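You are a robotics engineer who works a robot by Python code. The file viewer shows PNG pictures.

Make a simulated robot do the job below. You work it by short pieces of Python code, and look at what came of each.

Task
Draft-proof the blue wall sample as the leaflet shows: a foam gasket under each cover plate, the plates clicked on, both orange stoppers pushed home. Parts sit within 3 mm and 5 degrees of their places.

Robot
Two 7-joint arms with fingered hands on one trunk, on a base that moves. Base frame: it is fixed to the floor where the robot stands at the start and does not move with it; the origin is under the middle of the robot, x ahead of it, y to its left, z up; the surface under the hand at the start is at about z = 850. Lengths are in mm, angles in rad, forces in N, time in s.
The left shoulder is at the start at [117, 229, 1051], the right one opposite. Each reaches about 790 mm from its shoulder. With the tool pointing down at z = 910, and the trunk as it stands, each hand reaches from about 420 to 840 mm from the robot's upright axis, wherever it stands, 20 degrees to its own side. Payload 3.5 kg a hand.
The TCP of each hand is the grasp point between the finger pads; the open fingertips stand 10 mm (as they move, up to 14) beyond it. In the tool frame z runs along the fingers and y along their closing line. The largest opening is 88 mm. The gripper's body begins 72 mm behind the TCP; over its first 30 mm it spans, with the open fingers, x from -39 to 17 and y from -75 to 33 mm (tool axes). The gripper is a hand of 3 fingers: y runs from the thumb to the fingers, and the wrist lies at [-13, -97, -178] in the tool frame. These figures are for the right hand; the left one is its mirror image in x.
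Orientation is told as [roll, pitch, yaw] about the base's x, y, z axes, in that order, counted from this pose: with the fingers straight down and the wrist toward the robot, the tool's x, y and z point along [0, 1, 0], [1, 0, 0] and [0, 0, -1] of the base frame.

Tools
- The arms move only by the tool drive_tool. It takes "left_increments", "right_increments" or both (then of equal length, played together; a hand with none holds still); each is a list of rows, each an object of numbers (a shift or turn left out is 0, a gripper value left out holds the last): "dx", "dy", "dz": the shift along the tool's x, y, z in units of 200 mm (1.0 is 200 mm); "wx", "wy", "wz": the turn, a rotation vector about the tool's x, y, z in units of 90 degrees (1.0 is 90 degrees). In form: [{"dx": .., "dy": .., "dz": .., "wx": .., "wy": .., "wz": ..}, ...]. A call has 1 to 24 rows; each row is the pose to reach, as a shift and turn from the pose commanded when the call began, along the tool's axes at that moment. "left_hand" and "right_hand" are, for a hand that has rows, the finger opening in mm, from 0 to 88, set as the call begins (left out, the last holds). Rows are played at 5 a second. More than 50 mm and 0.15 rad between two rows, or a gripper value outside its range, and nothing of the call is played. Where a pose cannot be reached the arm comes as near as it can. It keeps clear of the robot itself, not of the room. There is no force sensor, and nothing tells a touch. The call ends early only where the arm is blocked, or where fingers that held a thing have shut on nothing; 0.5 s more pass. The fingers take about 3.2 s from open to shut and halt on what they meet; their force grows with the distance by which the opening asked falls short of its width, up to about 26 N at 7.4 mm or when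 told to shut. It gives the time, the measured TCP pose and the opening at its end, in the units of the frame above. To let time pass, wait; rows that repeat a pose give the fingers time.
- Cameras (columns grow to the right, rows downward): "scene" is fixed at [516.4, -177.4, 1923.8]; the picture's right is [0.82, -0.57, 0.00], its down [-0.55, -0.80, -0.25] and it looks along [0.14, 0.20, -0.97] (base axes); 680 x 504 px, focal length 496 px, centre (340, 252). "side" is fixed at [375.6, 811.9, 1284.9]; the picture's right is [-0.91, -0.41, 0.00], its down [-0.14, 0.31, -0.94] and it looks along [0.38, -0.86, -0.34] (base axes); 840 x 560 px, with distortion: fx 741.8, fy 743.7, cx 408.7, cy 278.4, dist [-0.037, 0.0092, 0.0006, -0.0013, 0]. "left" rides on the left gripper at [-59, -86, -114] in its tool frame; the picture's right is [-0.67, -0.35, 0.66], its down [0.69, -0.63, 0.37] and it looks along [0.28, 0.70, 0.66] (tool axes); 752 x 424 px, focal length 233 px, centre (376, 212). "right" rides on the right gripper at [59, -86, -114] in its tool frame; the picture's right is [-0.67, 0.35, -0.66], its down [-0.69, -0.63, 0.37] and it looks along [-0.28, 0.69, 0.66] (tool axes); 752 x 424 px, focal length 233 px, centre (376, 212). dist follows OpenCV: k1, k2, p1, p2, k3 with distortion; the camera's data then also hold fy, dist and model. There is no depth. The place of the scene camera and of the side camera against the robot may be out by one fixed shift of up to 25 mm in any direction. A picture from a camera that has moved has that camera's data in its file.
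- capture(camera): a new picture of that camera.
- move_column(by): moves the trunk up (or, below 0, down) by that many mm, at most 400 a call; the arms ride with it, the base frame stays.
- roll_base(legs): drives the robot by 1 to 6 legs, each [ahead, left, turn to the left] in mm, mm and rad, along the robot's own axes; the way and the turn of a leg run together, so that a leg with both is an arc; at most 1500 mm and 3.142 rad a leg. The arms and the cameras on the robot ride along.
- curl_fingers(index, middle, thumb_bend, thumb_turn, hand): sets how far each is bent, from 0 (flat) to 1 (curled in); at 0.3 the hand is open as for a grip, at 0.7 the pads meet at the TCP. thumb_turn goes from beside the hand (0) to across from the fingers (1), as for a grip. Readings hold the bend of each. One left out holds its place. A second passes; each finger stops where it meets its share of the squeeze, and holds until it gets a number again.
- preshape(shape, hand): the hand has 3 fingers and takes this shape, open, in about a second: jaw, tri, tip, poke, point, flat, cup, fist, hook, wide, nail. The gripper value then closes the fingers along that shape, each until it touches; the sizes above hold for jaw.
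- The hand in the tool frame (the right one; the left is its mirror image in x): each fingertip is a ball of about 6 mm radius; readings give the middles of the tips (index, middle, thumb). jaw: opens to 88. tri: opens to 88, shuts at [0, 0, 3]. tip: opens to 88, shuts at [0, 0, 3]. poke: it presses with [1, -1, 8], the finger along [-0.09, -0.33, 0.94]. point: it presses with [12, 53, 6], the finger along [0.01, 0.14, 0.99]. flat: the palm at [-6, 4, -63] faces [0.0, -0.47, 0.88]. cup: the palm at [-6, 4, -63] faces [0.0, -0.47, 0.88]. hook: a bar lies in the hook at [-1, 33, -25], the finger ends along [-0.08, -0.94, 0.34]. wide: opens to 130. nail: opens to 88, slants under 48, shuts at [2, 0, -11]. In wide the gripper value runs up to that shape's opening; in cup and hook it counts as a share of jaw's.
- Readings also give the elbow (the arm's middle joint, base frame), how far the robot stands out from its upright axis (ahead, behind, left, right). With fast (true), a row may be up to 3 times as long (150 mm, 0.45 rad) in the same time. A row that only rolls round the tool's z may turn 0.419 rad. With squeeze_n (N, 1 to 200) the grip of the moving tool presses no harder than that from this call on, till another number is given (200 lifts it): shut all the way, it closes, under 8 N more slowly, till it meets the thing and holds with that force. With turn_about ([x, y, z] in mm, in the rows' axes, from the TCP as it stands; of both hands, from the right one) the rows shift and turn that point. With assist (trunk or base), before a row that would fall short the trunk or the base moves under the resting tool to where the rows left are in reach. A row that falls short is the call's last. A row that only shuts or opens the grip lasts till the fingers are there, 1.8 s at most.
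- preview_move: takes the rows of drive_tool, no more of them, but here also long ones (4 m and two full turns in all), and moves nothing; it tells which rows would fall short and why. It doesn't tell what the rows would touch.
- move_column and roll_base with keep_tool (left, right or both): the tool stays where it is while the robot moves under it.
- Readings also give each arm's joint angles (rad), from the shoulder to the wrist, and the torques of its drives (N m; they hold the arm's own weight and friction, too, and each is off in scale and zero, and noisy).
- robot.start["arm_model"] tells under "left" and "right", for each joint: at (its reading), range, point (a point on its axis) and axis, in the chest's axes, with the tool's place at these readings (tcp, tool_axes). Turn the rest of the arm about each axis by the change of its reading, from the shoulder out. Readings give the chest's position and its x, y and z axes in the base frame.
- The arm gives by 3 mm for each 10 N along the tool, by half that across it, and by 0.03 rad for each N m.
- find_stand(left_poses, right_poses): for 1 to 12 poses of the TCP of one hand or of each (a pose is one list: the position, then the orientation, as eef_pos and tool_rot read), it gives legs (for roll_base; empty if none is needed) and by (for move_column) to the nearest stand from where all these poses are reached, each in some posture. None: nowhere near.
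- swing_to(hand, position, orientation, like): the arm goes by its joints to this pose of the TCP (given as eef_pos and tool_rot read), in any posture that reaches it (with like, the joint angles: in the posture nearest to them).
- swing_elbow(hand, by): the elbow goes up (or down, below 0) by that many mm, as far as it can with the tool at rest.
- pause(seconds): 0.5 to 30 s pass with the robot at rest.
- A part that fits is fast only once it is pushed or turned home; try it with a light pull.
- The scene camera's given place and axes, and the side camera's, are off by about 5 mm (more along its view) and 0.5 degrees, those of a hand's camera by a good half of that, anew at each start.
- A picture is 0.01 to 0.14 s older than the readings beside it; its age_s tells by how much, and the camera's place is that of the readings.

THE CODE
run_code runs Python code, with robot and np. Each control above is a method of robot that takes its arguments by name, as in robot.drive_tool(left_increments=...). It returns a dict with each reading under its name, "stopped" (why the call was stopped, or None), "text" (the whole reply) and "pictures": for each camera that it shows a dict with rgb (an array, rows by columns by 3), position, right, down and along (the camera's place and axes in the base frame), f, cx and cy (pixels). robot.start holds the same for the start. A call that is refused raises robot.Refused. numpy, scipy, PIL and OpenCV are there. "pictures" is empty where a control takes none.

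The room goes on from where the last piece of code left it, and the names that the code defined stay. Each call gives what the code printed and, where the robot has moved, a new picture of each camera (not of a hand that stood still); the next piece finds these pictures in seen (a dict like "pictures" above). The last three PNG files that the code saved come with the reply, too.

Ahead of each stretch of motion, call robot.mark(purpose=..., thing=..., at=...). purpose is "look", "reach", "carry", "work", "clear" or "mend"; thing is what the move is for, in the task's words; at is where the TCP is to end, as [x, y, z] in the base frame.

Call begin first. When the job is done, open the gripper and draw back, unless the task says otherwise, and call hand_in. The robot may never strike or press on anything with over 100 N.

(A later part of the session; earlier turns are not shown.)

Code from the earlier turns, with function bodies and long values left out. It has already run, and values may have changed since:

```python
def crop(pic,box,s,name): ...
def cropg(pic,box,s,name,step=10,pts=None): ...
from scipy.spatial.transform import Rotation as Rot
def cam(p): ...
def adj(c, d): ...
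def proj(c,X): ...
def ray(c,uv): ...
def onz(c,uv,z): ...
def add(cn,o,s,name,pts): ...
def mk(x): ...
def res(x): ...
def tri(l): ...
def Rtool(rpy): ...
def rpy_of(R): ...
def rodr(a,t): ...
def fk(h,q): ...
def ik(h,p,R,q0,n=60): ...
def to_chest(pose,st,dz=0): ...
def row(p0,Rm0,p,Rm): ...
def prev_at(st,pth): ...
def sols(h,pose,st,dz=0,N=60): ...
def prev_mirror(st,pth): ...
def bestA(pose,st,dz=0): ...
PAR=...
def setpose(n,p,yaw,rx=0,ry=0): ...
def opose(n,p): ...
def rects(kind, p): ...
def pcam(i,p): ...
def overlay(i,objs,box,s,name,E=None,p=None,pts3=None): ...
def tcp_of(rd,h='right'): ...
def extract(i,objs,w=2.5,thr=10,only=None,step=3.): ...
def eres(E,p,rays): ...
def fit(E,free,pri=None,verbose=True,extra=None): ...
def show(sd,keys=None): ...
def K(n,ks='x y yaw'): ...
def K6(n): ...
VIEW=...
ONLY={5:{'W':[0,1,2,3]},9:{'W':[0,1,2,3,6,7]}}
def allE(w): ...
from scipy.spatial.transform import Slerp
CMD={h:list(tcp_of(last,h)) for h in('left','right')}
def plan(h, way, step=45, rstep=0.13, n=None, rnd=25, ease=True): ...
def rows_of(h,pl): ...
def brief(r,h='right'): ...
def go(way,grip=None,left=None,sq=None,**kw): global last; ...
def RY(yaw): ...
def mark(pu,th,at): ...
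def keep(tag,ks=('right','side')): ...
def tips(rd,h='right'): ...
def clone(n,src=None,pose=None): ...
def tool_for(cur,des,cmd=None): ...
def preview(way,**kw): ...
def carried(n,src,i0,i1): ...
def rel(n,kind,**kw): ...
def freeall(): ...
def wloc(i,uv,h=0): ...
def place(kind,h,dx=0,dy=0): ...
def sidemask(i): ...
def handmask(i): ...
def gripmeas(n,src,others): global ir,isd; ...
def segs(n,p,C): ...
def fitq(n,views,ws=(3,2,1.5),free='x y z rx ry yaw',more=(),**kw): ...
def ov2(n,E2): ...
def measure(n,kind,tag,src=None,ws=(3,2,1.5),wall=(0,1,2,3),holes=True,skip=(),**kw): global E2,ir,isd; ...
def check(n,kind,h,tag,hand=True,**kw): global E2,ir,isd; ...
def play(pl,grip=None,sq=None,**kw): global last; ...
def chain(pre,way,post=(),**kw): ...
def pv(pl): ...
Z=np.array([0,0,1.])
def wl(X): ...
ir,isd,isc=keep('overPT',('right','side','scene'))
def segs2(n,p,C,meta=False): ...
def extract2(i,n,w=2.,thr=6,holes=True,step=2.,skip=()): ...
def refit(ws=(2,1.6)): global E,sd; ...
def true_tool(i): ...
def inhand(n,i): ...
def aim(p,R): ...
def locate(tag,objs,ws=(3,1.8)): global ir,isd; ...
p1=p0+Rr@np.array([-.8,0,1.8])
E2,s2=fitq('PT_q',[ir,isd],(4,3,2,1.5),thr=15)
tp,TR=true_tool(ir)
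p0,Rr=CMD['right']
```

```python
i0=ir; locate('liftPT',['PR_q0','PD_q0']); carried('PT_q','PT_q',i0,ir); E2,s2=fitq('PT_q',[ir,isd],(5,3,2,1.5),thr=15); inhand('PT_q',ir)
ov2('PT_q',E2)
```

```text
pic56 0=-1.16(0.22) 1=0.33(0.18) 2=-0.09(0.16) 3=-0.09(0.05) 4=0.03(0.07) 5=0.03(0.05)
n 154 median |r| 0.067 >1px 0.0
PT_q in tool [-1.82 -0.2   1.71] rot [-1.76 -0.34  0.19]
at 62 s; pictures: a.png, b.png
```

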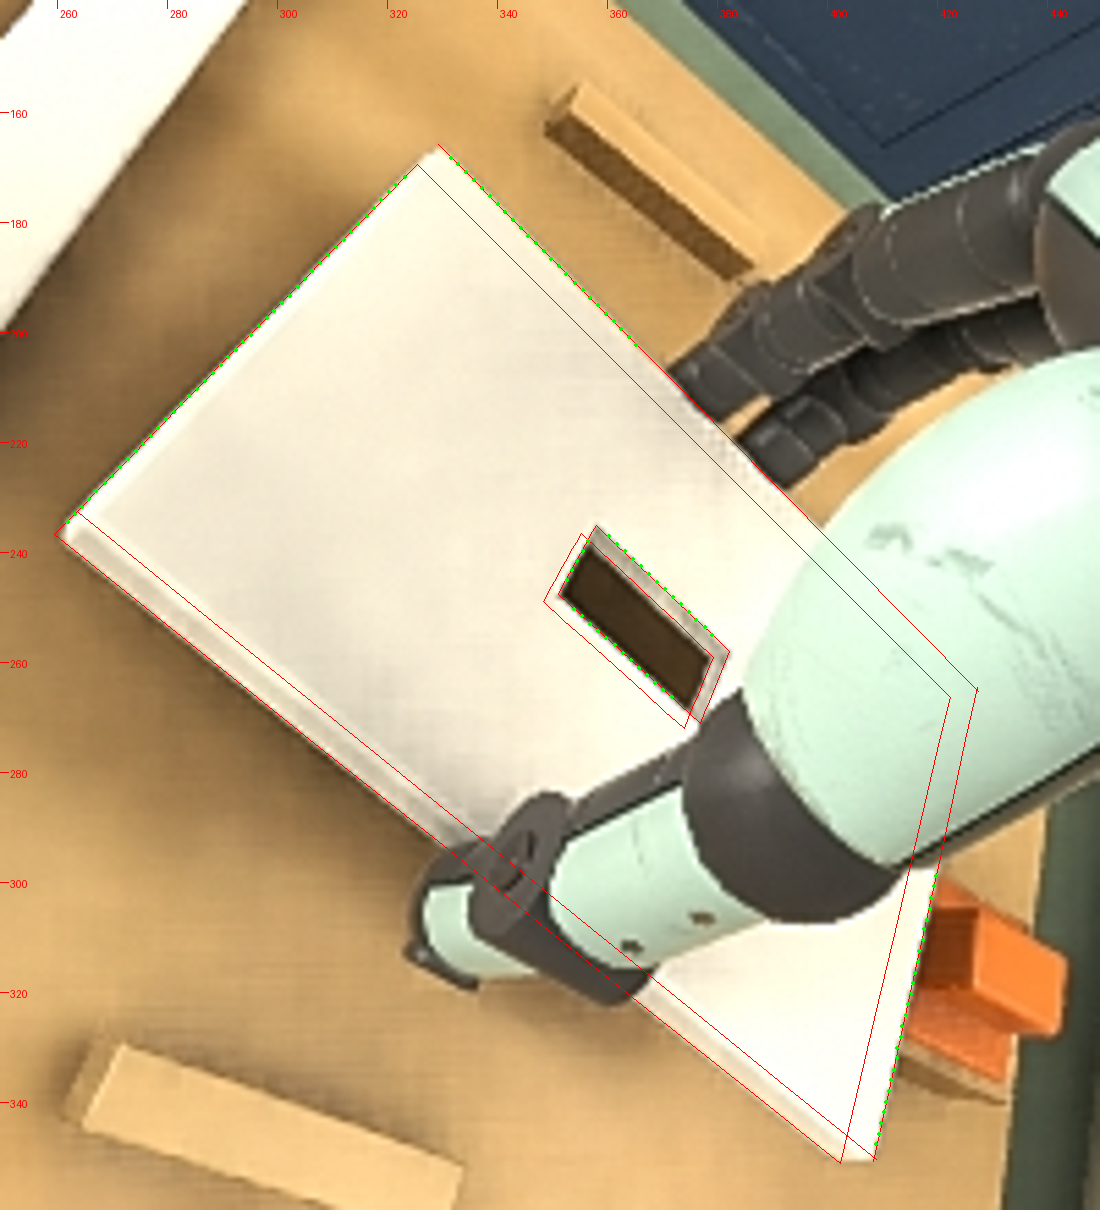

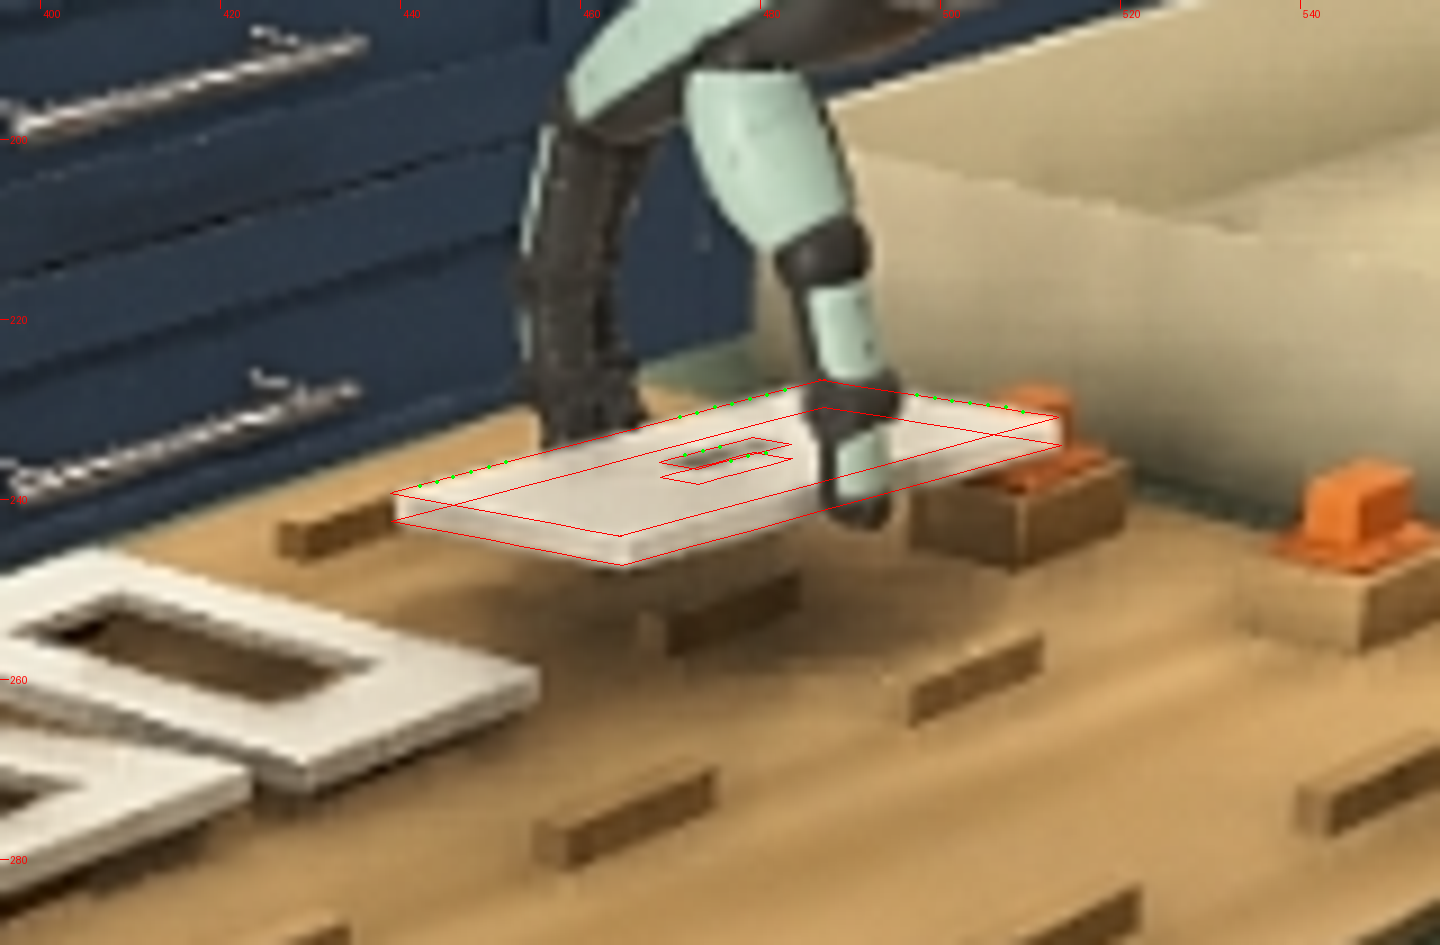

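```python
DEV={'R':[0.2,-95.4],'T':[0.1,0.0],'D':[0.2,95.2]}
cur=opose('PT_q',PAR); p1,R1=tool_for(cur,place('T',26.5),cmd=true_tool(ir)); p0,Rr=CMD['right']
Rm=Slerp([0,1],Rot.from_matrix([Rr,R1]))(.75).as_matrix()
pl=chain([(p0+16*Z,Rr)],[(p0+[-3,12,34],Rr),([665,0,958],Rm),(p1+[-6,-25,30],R1),(p1+18*Z,R1),(p1+6*Z,R1)],[(p1,R1)],rnd=20)
if pv(pl): r=play(pl)
```

```text
21 every row is in reach
t 67.2 stopped None pos [688.4 257.6 925.9] rpy [ 0.11 -1.78 73.74] err [0.62 1.47 0.55] [-0.05 -0.23 -0.24] w 68.2 tips [[5.5, 38.3, 4.2], [-9.5, 38.5, 2.7], [0.4, -39.7, 3.4]] 
   q [2.304, 0.902, -1.801, 1.838, 1.97, -0.668, 0.51] tau [12.39, 3.57, 5.25, -2.17, -0.14, 0.39, 0.09] elbow [615.6, -116.2, 1183.1] chest [241.3, 125.3, 1031.3]
at 67 s; pictures: scene, right, side
```

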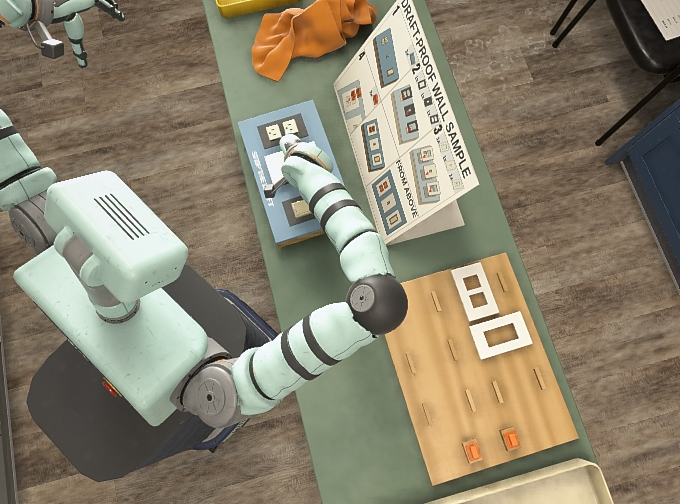

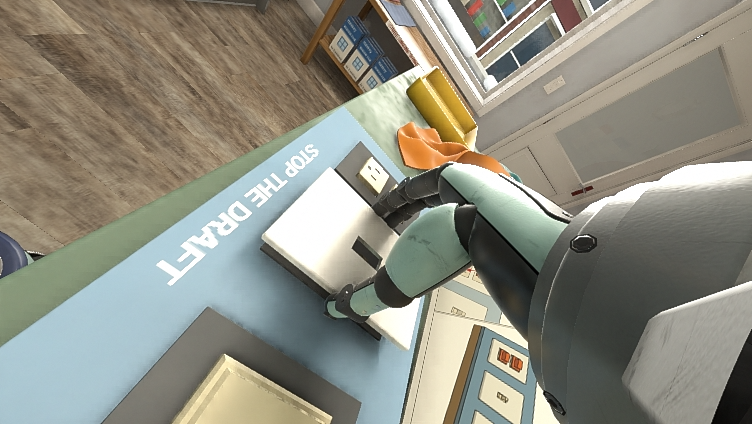

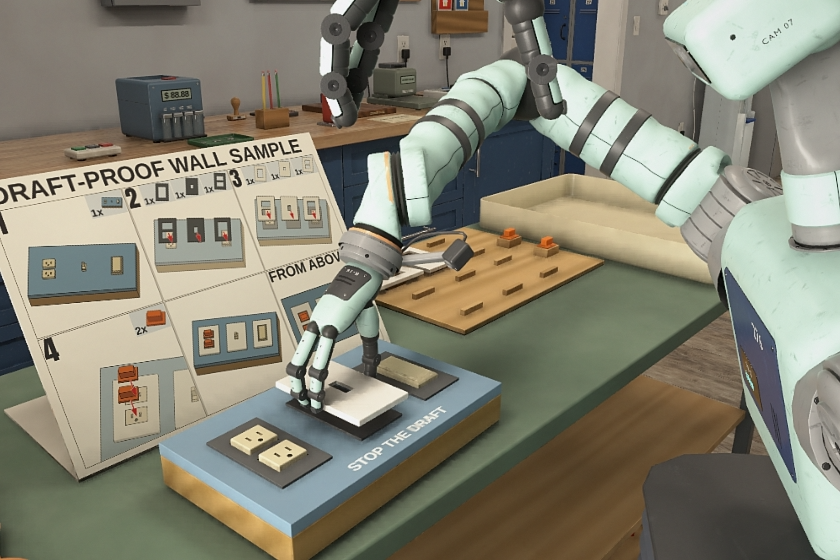

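```python
PLACED=['GR_hp']
def measure(n,kind,tag,src=None,ws=(3,2,1.5),wall=(0,1,2,3),holes=True,skip=(),thr=12,**kw):
    global ir,isd,E2
    i0=ir; ir,isd=keep(tag); VIEW[ir]=['W']+list(PLACED); ONLY[ir]={'W':list(wall),**{k:[0,1,3] for k in PLACED}}
    for w in (3,1.8): s1=fit(extract(ir,VIEW[ir],w,only=ONLY[ir])+[e for m in PLATES for e in extract2(ir,m,w,thr=12,holes=False)],K6(f'pic{ir}'),pri={f'pic{ir}.{j}':(0,.8) for j in range(3)},verbose=False)
    show(s1); carried(n,src or n,i0,ir); print('carried:',end=' '); rel(n,kind,**kw)
    E2,s2=fitq(n,[ir,isd],ws,holes=holes,skip=skip,thr=thr); rel(n,kind,**kw); print('sd',np.array(list(s2.values()))); inhand(n,ir); ov2(n,E2)
PLATES=[]
measure('PT_q','T','hovPT')
```

```text
pic58 0=-0.25(0.29) 1=-0.49(0.17) 2=1.37(0.14) 3=-0.07(0.06) 4=-0.03(0.08) 5=0.00(0.08)
carried: PT_q rel. to place [-0.12  1.   27.27] rot [ 0.   -0.26 -0.25]
n 184 median |r| 0.09 >1px 0.0
PT_q rel. to place [-0.01  1.02 27.26] rot [ 0.46 -0.37 -0.28]
sd [0.1  0.1  0.09 0.28 0.14 0.24]
PT_q in tool [-1.93 -0.18  1.72] rot [-1.3  -0.45  0.17]
at 67 s; pictures: a.png, b.png
```

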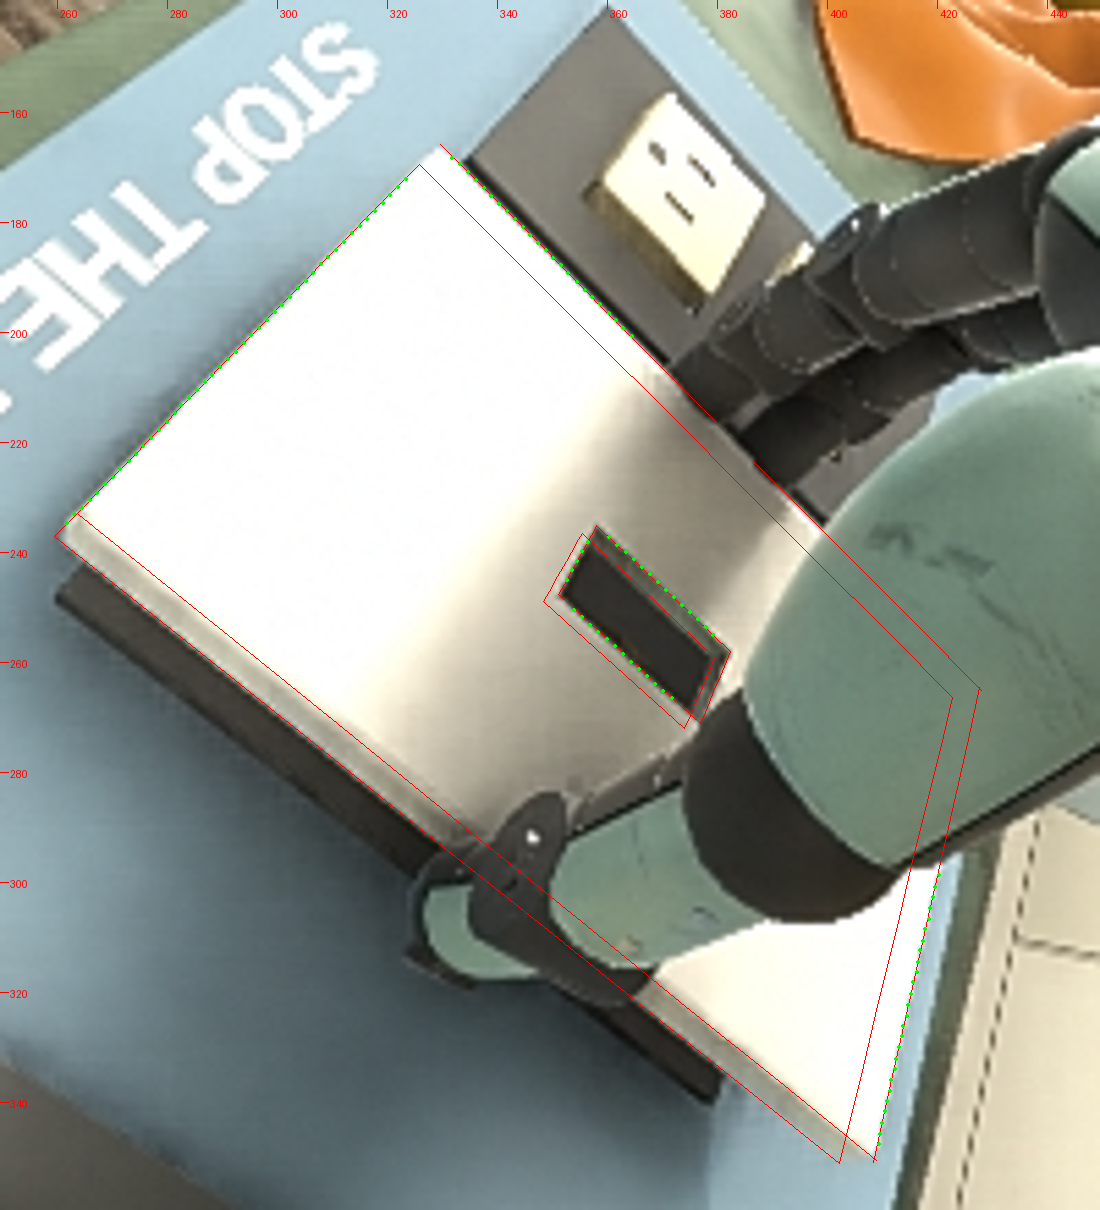

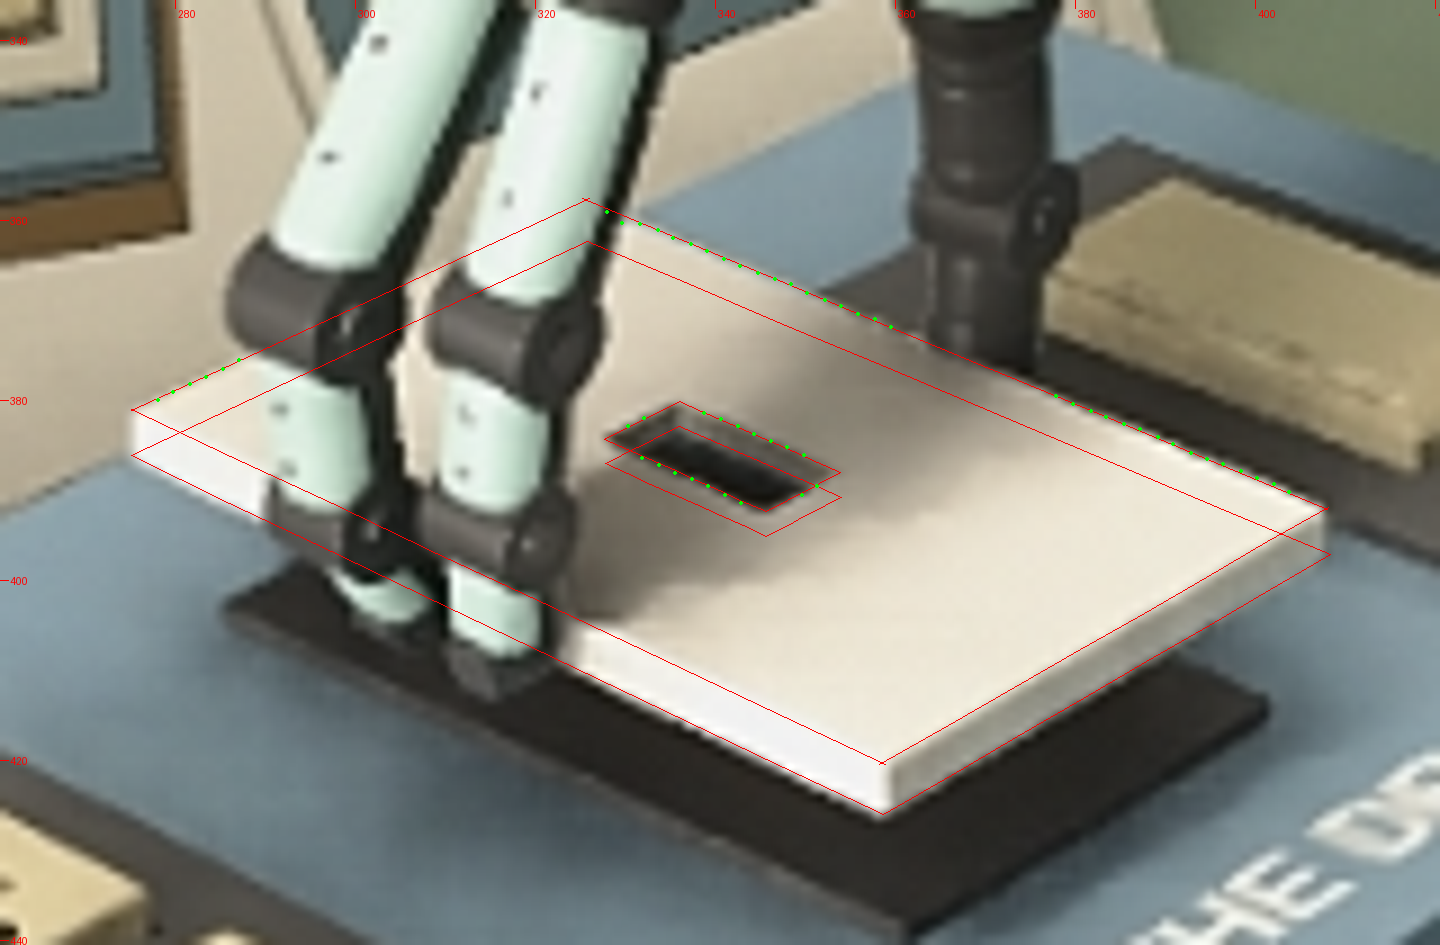

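```python
cur=opose('PT_q',PAR)
r=play([tool_for(cur,place('T',h)) for h in (24,20,16,13.5)])
```

```text
t 68.3 stopped None pos [688.  255.2 911.6] rpy [ 0.34 -1.32 74.14] err [ 0.47  0.06 -0.01] [-0.08 -0.36 -0.11] w 67.4 tips [[5.5, 38.3, 4.2], [-8.6, 39.2, 2.6], [0.4, -39.7, 3.4]] 
   q [2.278, 0.895, -1.808, 1.841, 1.946, -0.654, 0.504] tau [13.18, 3.34, 5.58, -1.89, -0.12, 0.33, 0.09] elbow [618.6, -117.0, 1178.4] chest [241.4, 125.4, 1031.3]
at 68 s; pictures: scene, right, side
```

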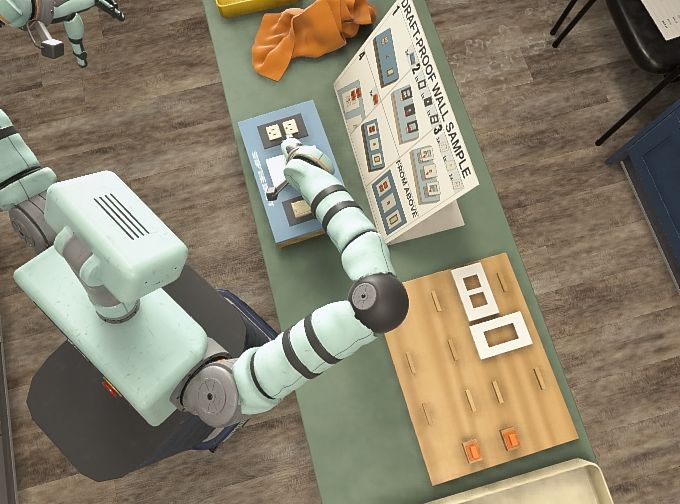

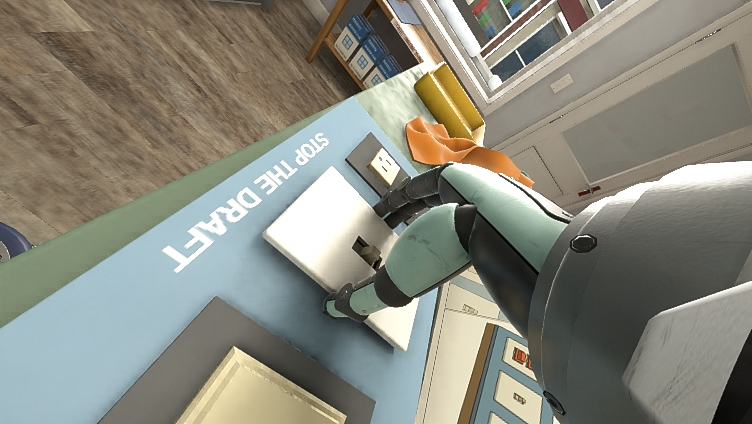

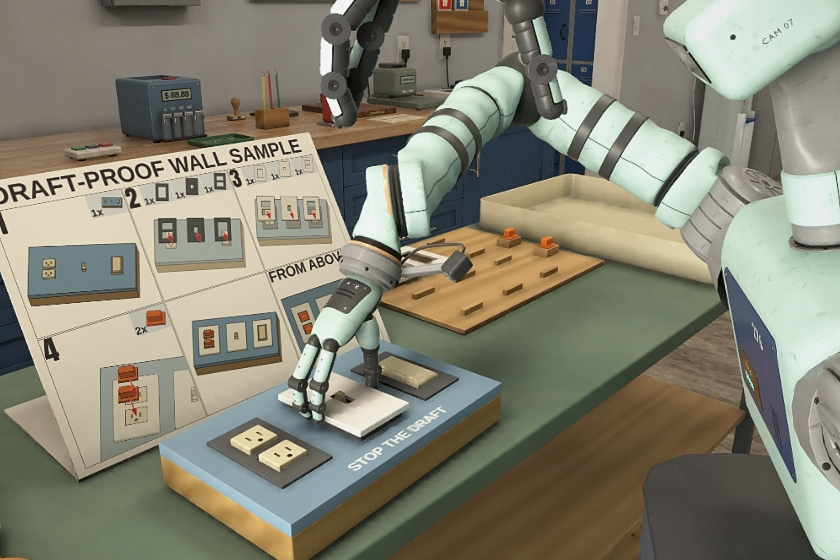

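```python
measure('PT_q','T','lowPT',holes=False)
```

```text
pic60 0=0.31(0.26) 1=0.80(0.16) 2=-0.60(0.13) 3=0.04(0.06) 4=0.03(0.07) 5=0.02(0.07)
carried: PT_q rel. to place [ 0.75 -0.92 13.46] rot [-0.09 -0.2   0.21]
n 131 median |r| 0.074 >1px 0.0
PT_q rel. to place [ 0.77 -0.88 13.42] rot [-0.15  1.19 -0.57]
sd [0.14 0.34 0.13 0.44 0.16 0.27]
PT_q in tool [-1.95 -0.14  1.76] rot [-1.36  0.91 -0.64]
at 68 s; pictures: a.png, b.png
```

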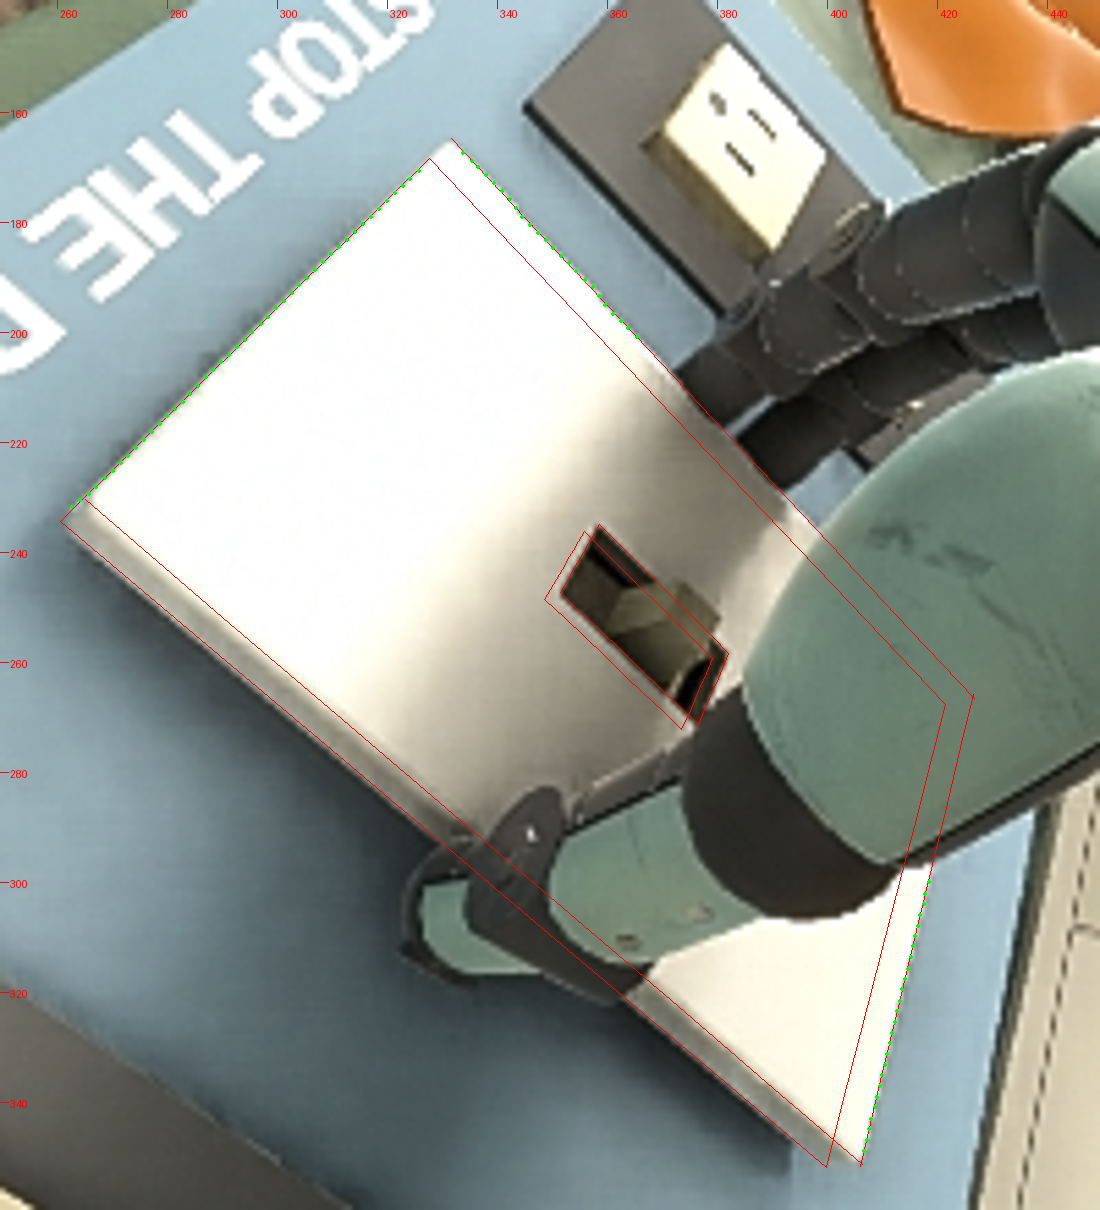

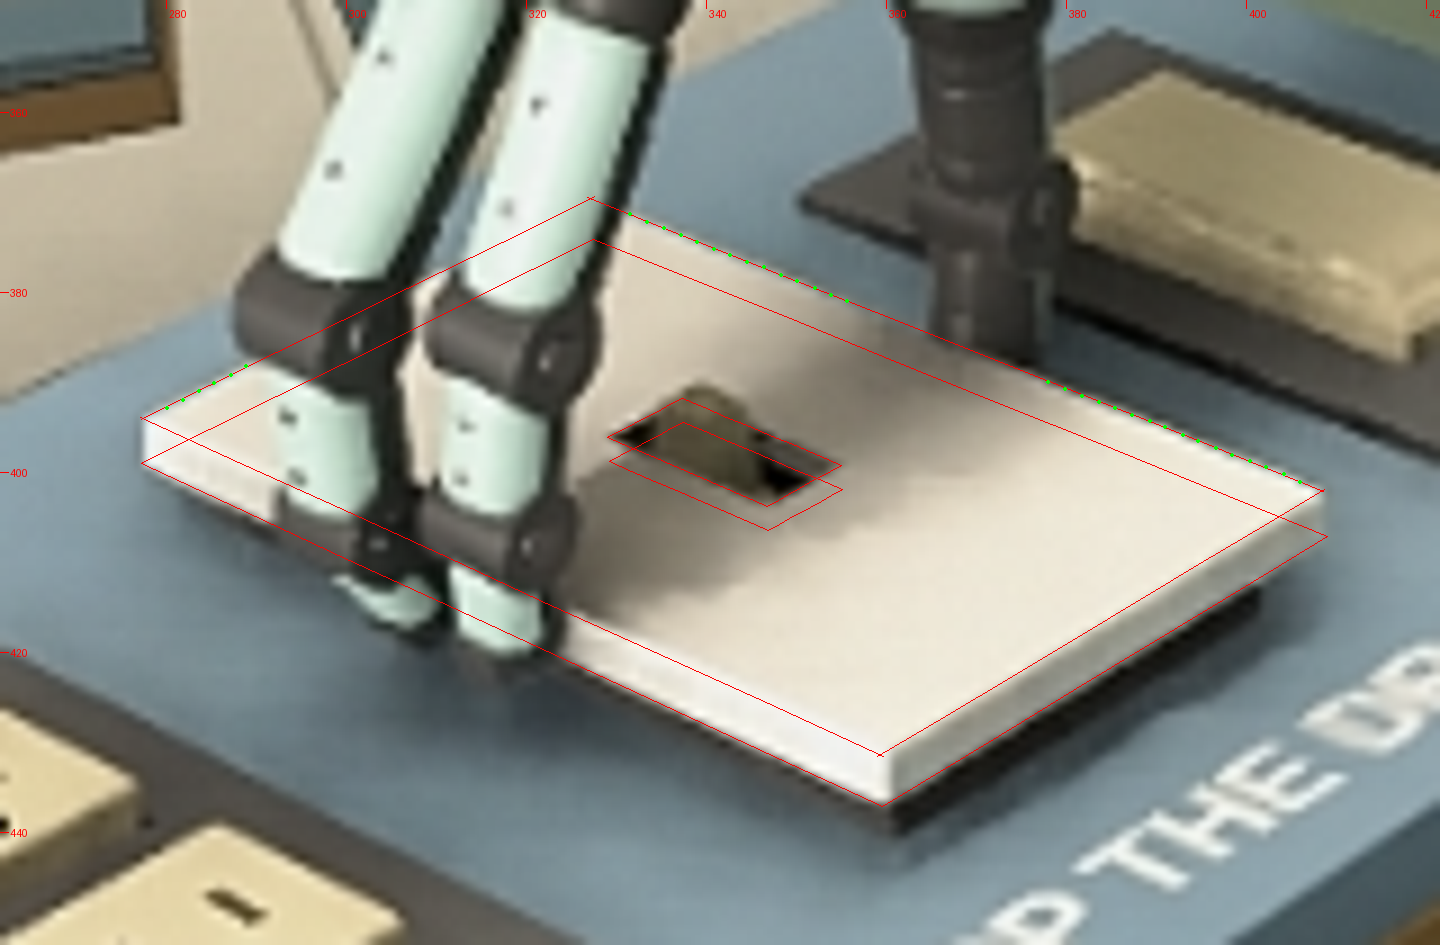

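```python
cur=opose('PT_q',PAR)
r=play([tool_for(cur,place('T',h)) for h in (13,11.5,10,8.8)])
```

```text
t 69.3 stopped None pos [688.3 255.7 908.1] rpy [-0.34 -1.6  74.66] err [ 1.3  -0.48  1.17] [ 0.2   0.08 -0.18] w 65.4 tips [[5.2, 38.8, 3.0], [-8.6, 39.2, 2.6], [-0.1, -39.2, 1.8]] 
   q [2.274, 0.89, -1.813, 1.847, 1.915, -0.641, 0.511] tau [12.78, 2.82, 5.1, -2.13, -0.07, 0.11, 0.01] elbow [622.5, -114.4, 1180.3] chest [241.3, 125.4, 1031.3]
at 69 s; pictures: scene, right, side
```

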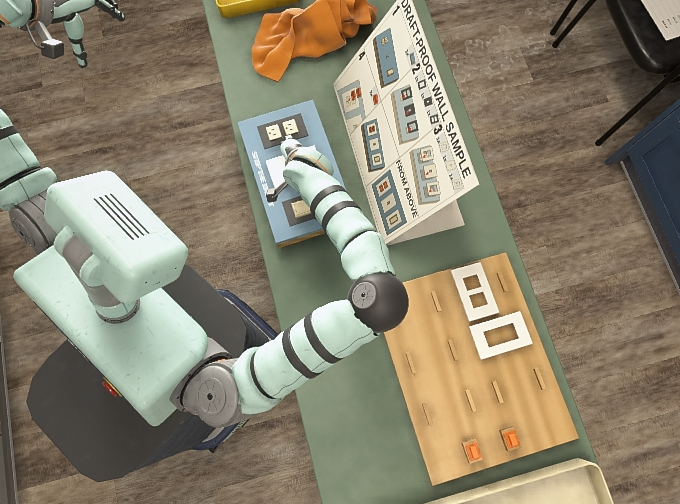

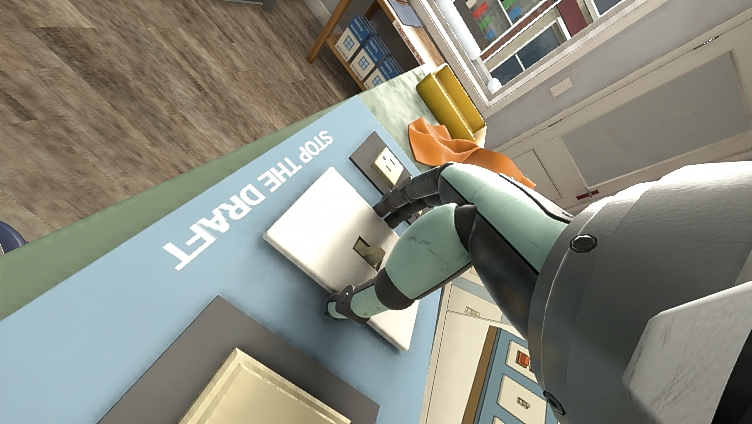

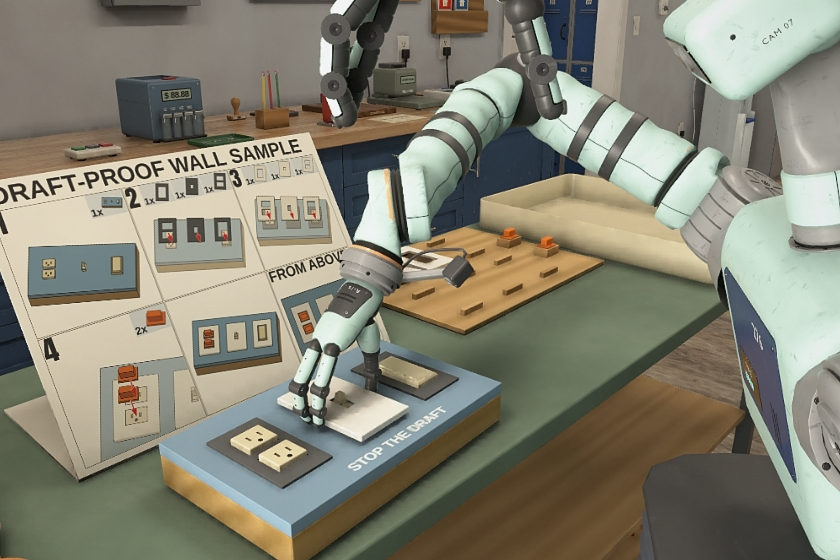

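```python
measure('PT_q','T','setPT',holes=False)
```

```text
pic62 0=0.13(0.24) 1=0.48(0.15) 2=-0.67(0.12) 3=-0.02(0.06) 4=0.06(0.07) 5=0.06(0.07)
carried: PT_q rel. to place [ 0.02 -0.04  9.19] rot [ 0.09  0.56 -0.06]
n 134 median |r| 0.077 >1px 0.0
PT_q rel. to place [ 0.46 -0.3   9.66] rot [-0.09  0.56  0.56]
sd [0.14 0.36 0.14 0.48 0.16 0.28]
PT_q in tool [-2.39 -0.39  1.29] rot [-1.53  0.92 -0.02]
at 69 s; pictures: a.png, b.png
```

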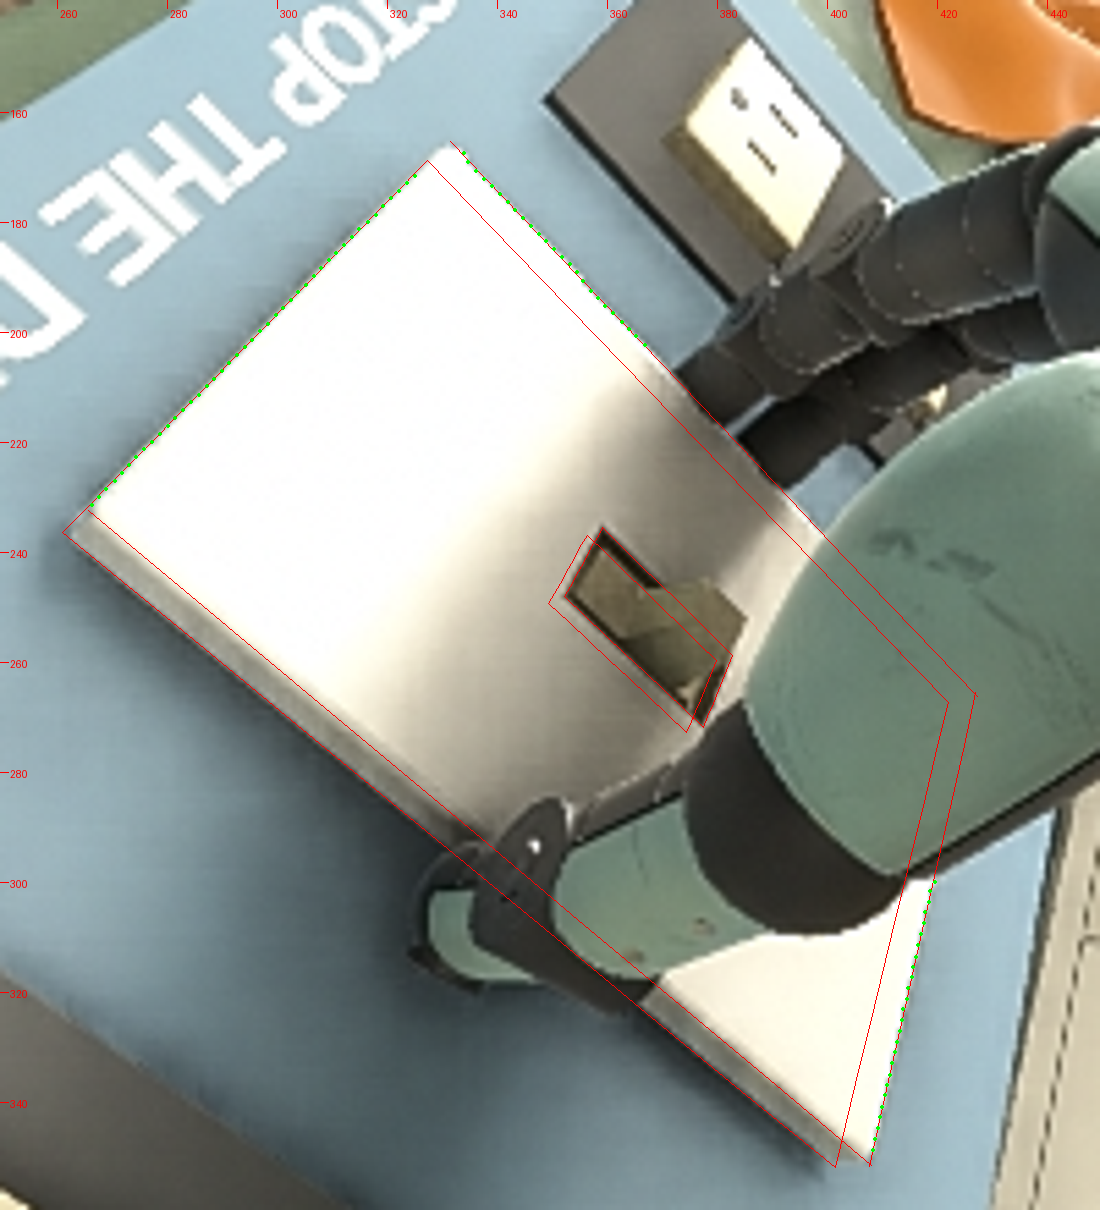

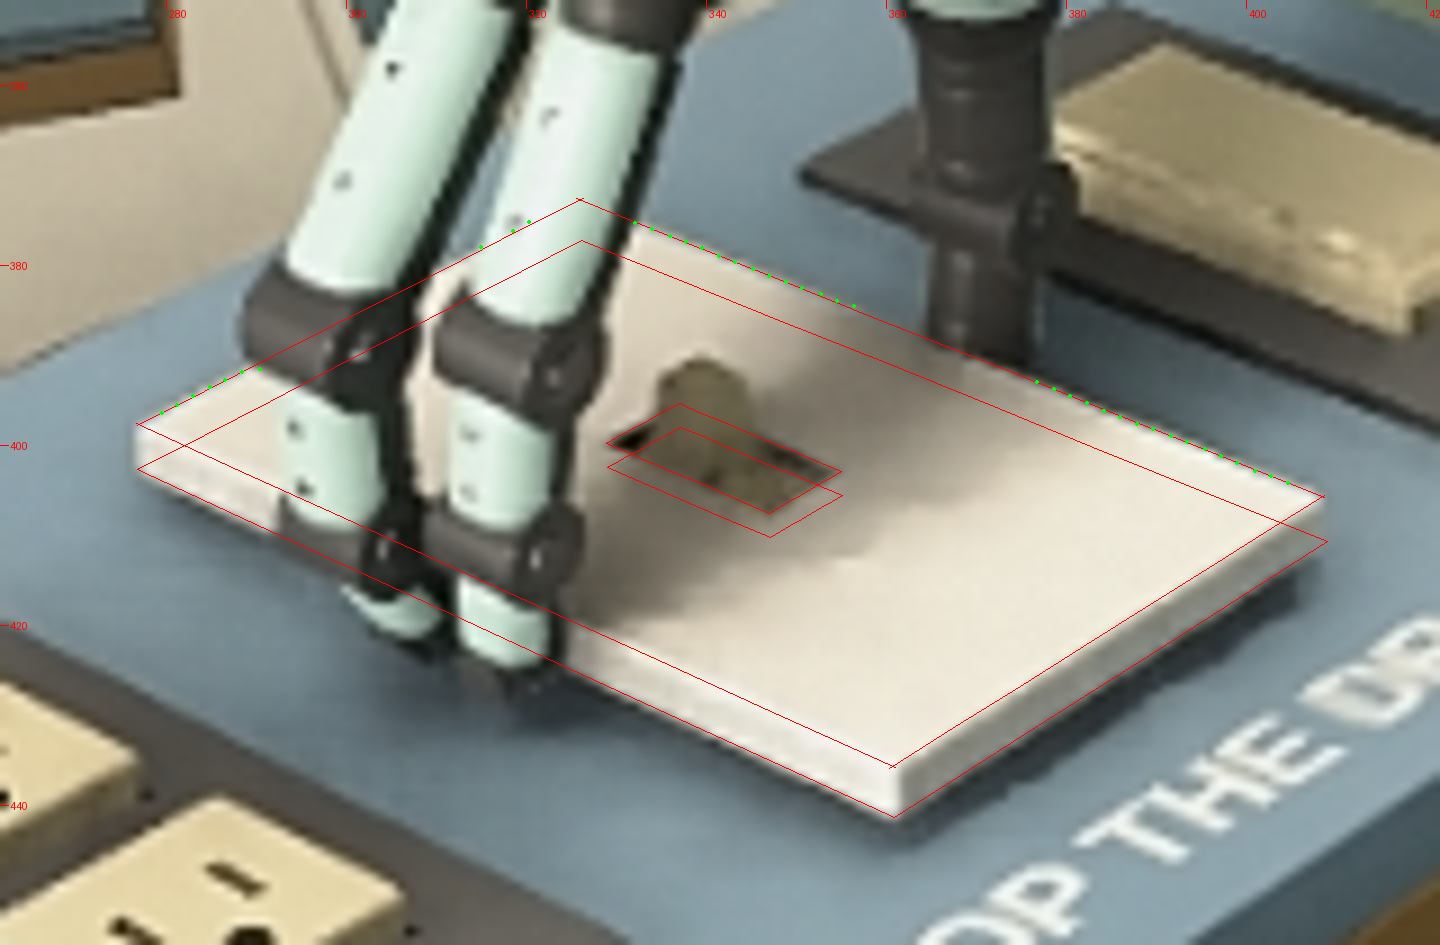

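```python
p0,Rr=CMD['right']
mark('clear','cover plate for the toggle switch',p0+14*Z)
r=play([(p0,Rr)],grip=77)
```

```text
t 70.5 stopped None pos [687.2 255.  907.5] rpy [-0.34 -1.43 74.71] err [ 0.2  -1.18  0.57] [ 0.04  0.12 -0.12] w 77.7 tips [[5.0, 43.3, 2.7], [-9.1, 43.6, 2.7], [-1.2, -47.6, 2.6]] 
   q [2.272, 0.892, -1.813, 1.847, 1.913, -0.641, 0.511] tau [12.7, 3.18, 5.27, -1.92, -0.09, 0.28, 0.04] elbow [617.5, -113.5, 1177.5] chest [241.2, 125.3, 1031.3]
at 70 s; pictures: scene, right, side
```

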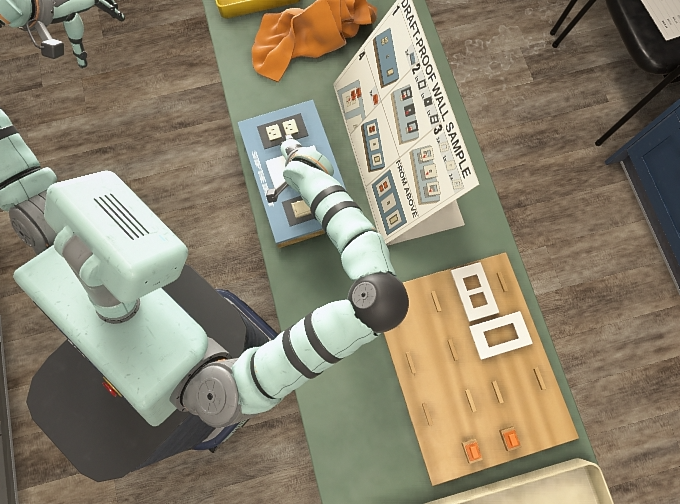

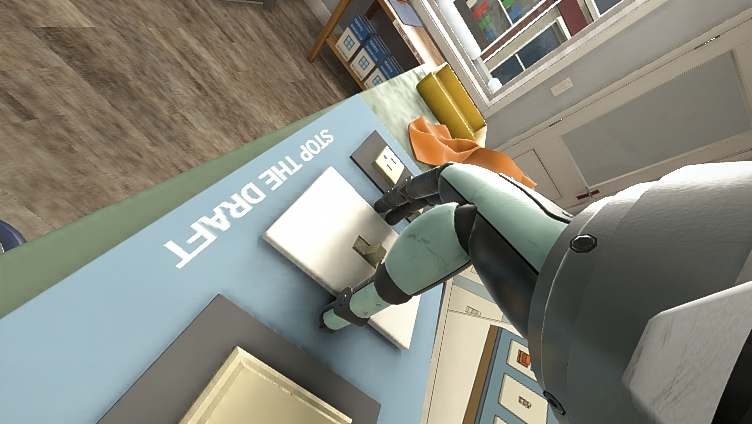

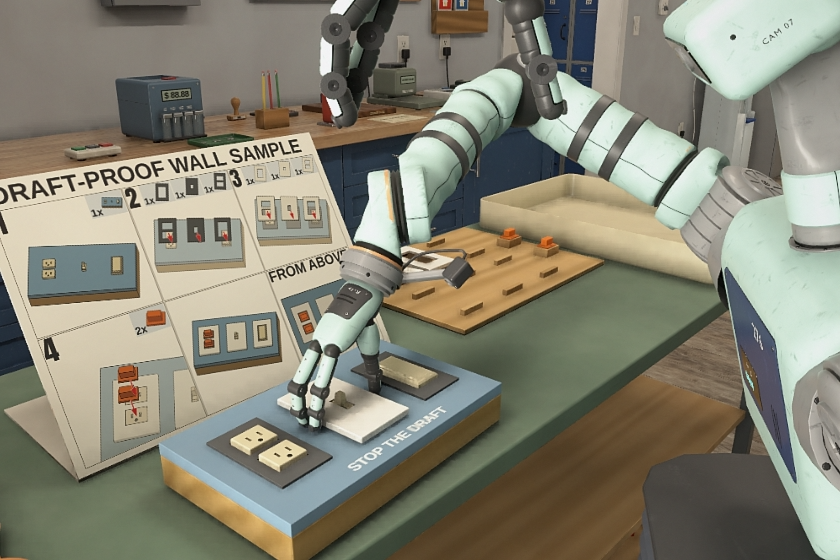

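```python
measure('PT_q','T','relPT',holes=False,ws=(4,3,2,1.5))
```

```text
pic64 0=0.36(0.24) 1=1.32(0.14) 2=-0.63(0.12) 3=-0.00(0.06) 4=0.02(0.07) 5=0.04(0.07)
carried: PT_q rel. to place [ 0.65 -0.78  8.56] rot [-0.15  0.56  0.57]
n 140 median |r| 0.083 >1px 0.0
PT_q rel. to place [ 0.38 -0.11  8.32] rot [-0.07  0.08  0.82]
sd [0.15 0.36 0.14 0.49 0.16 0.28]
PT_q in tool [-2.14  0.27  1.55] rot [-1.44  0.45  0.24]
at 70 s; pictures: a.png, b.png
```

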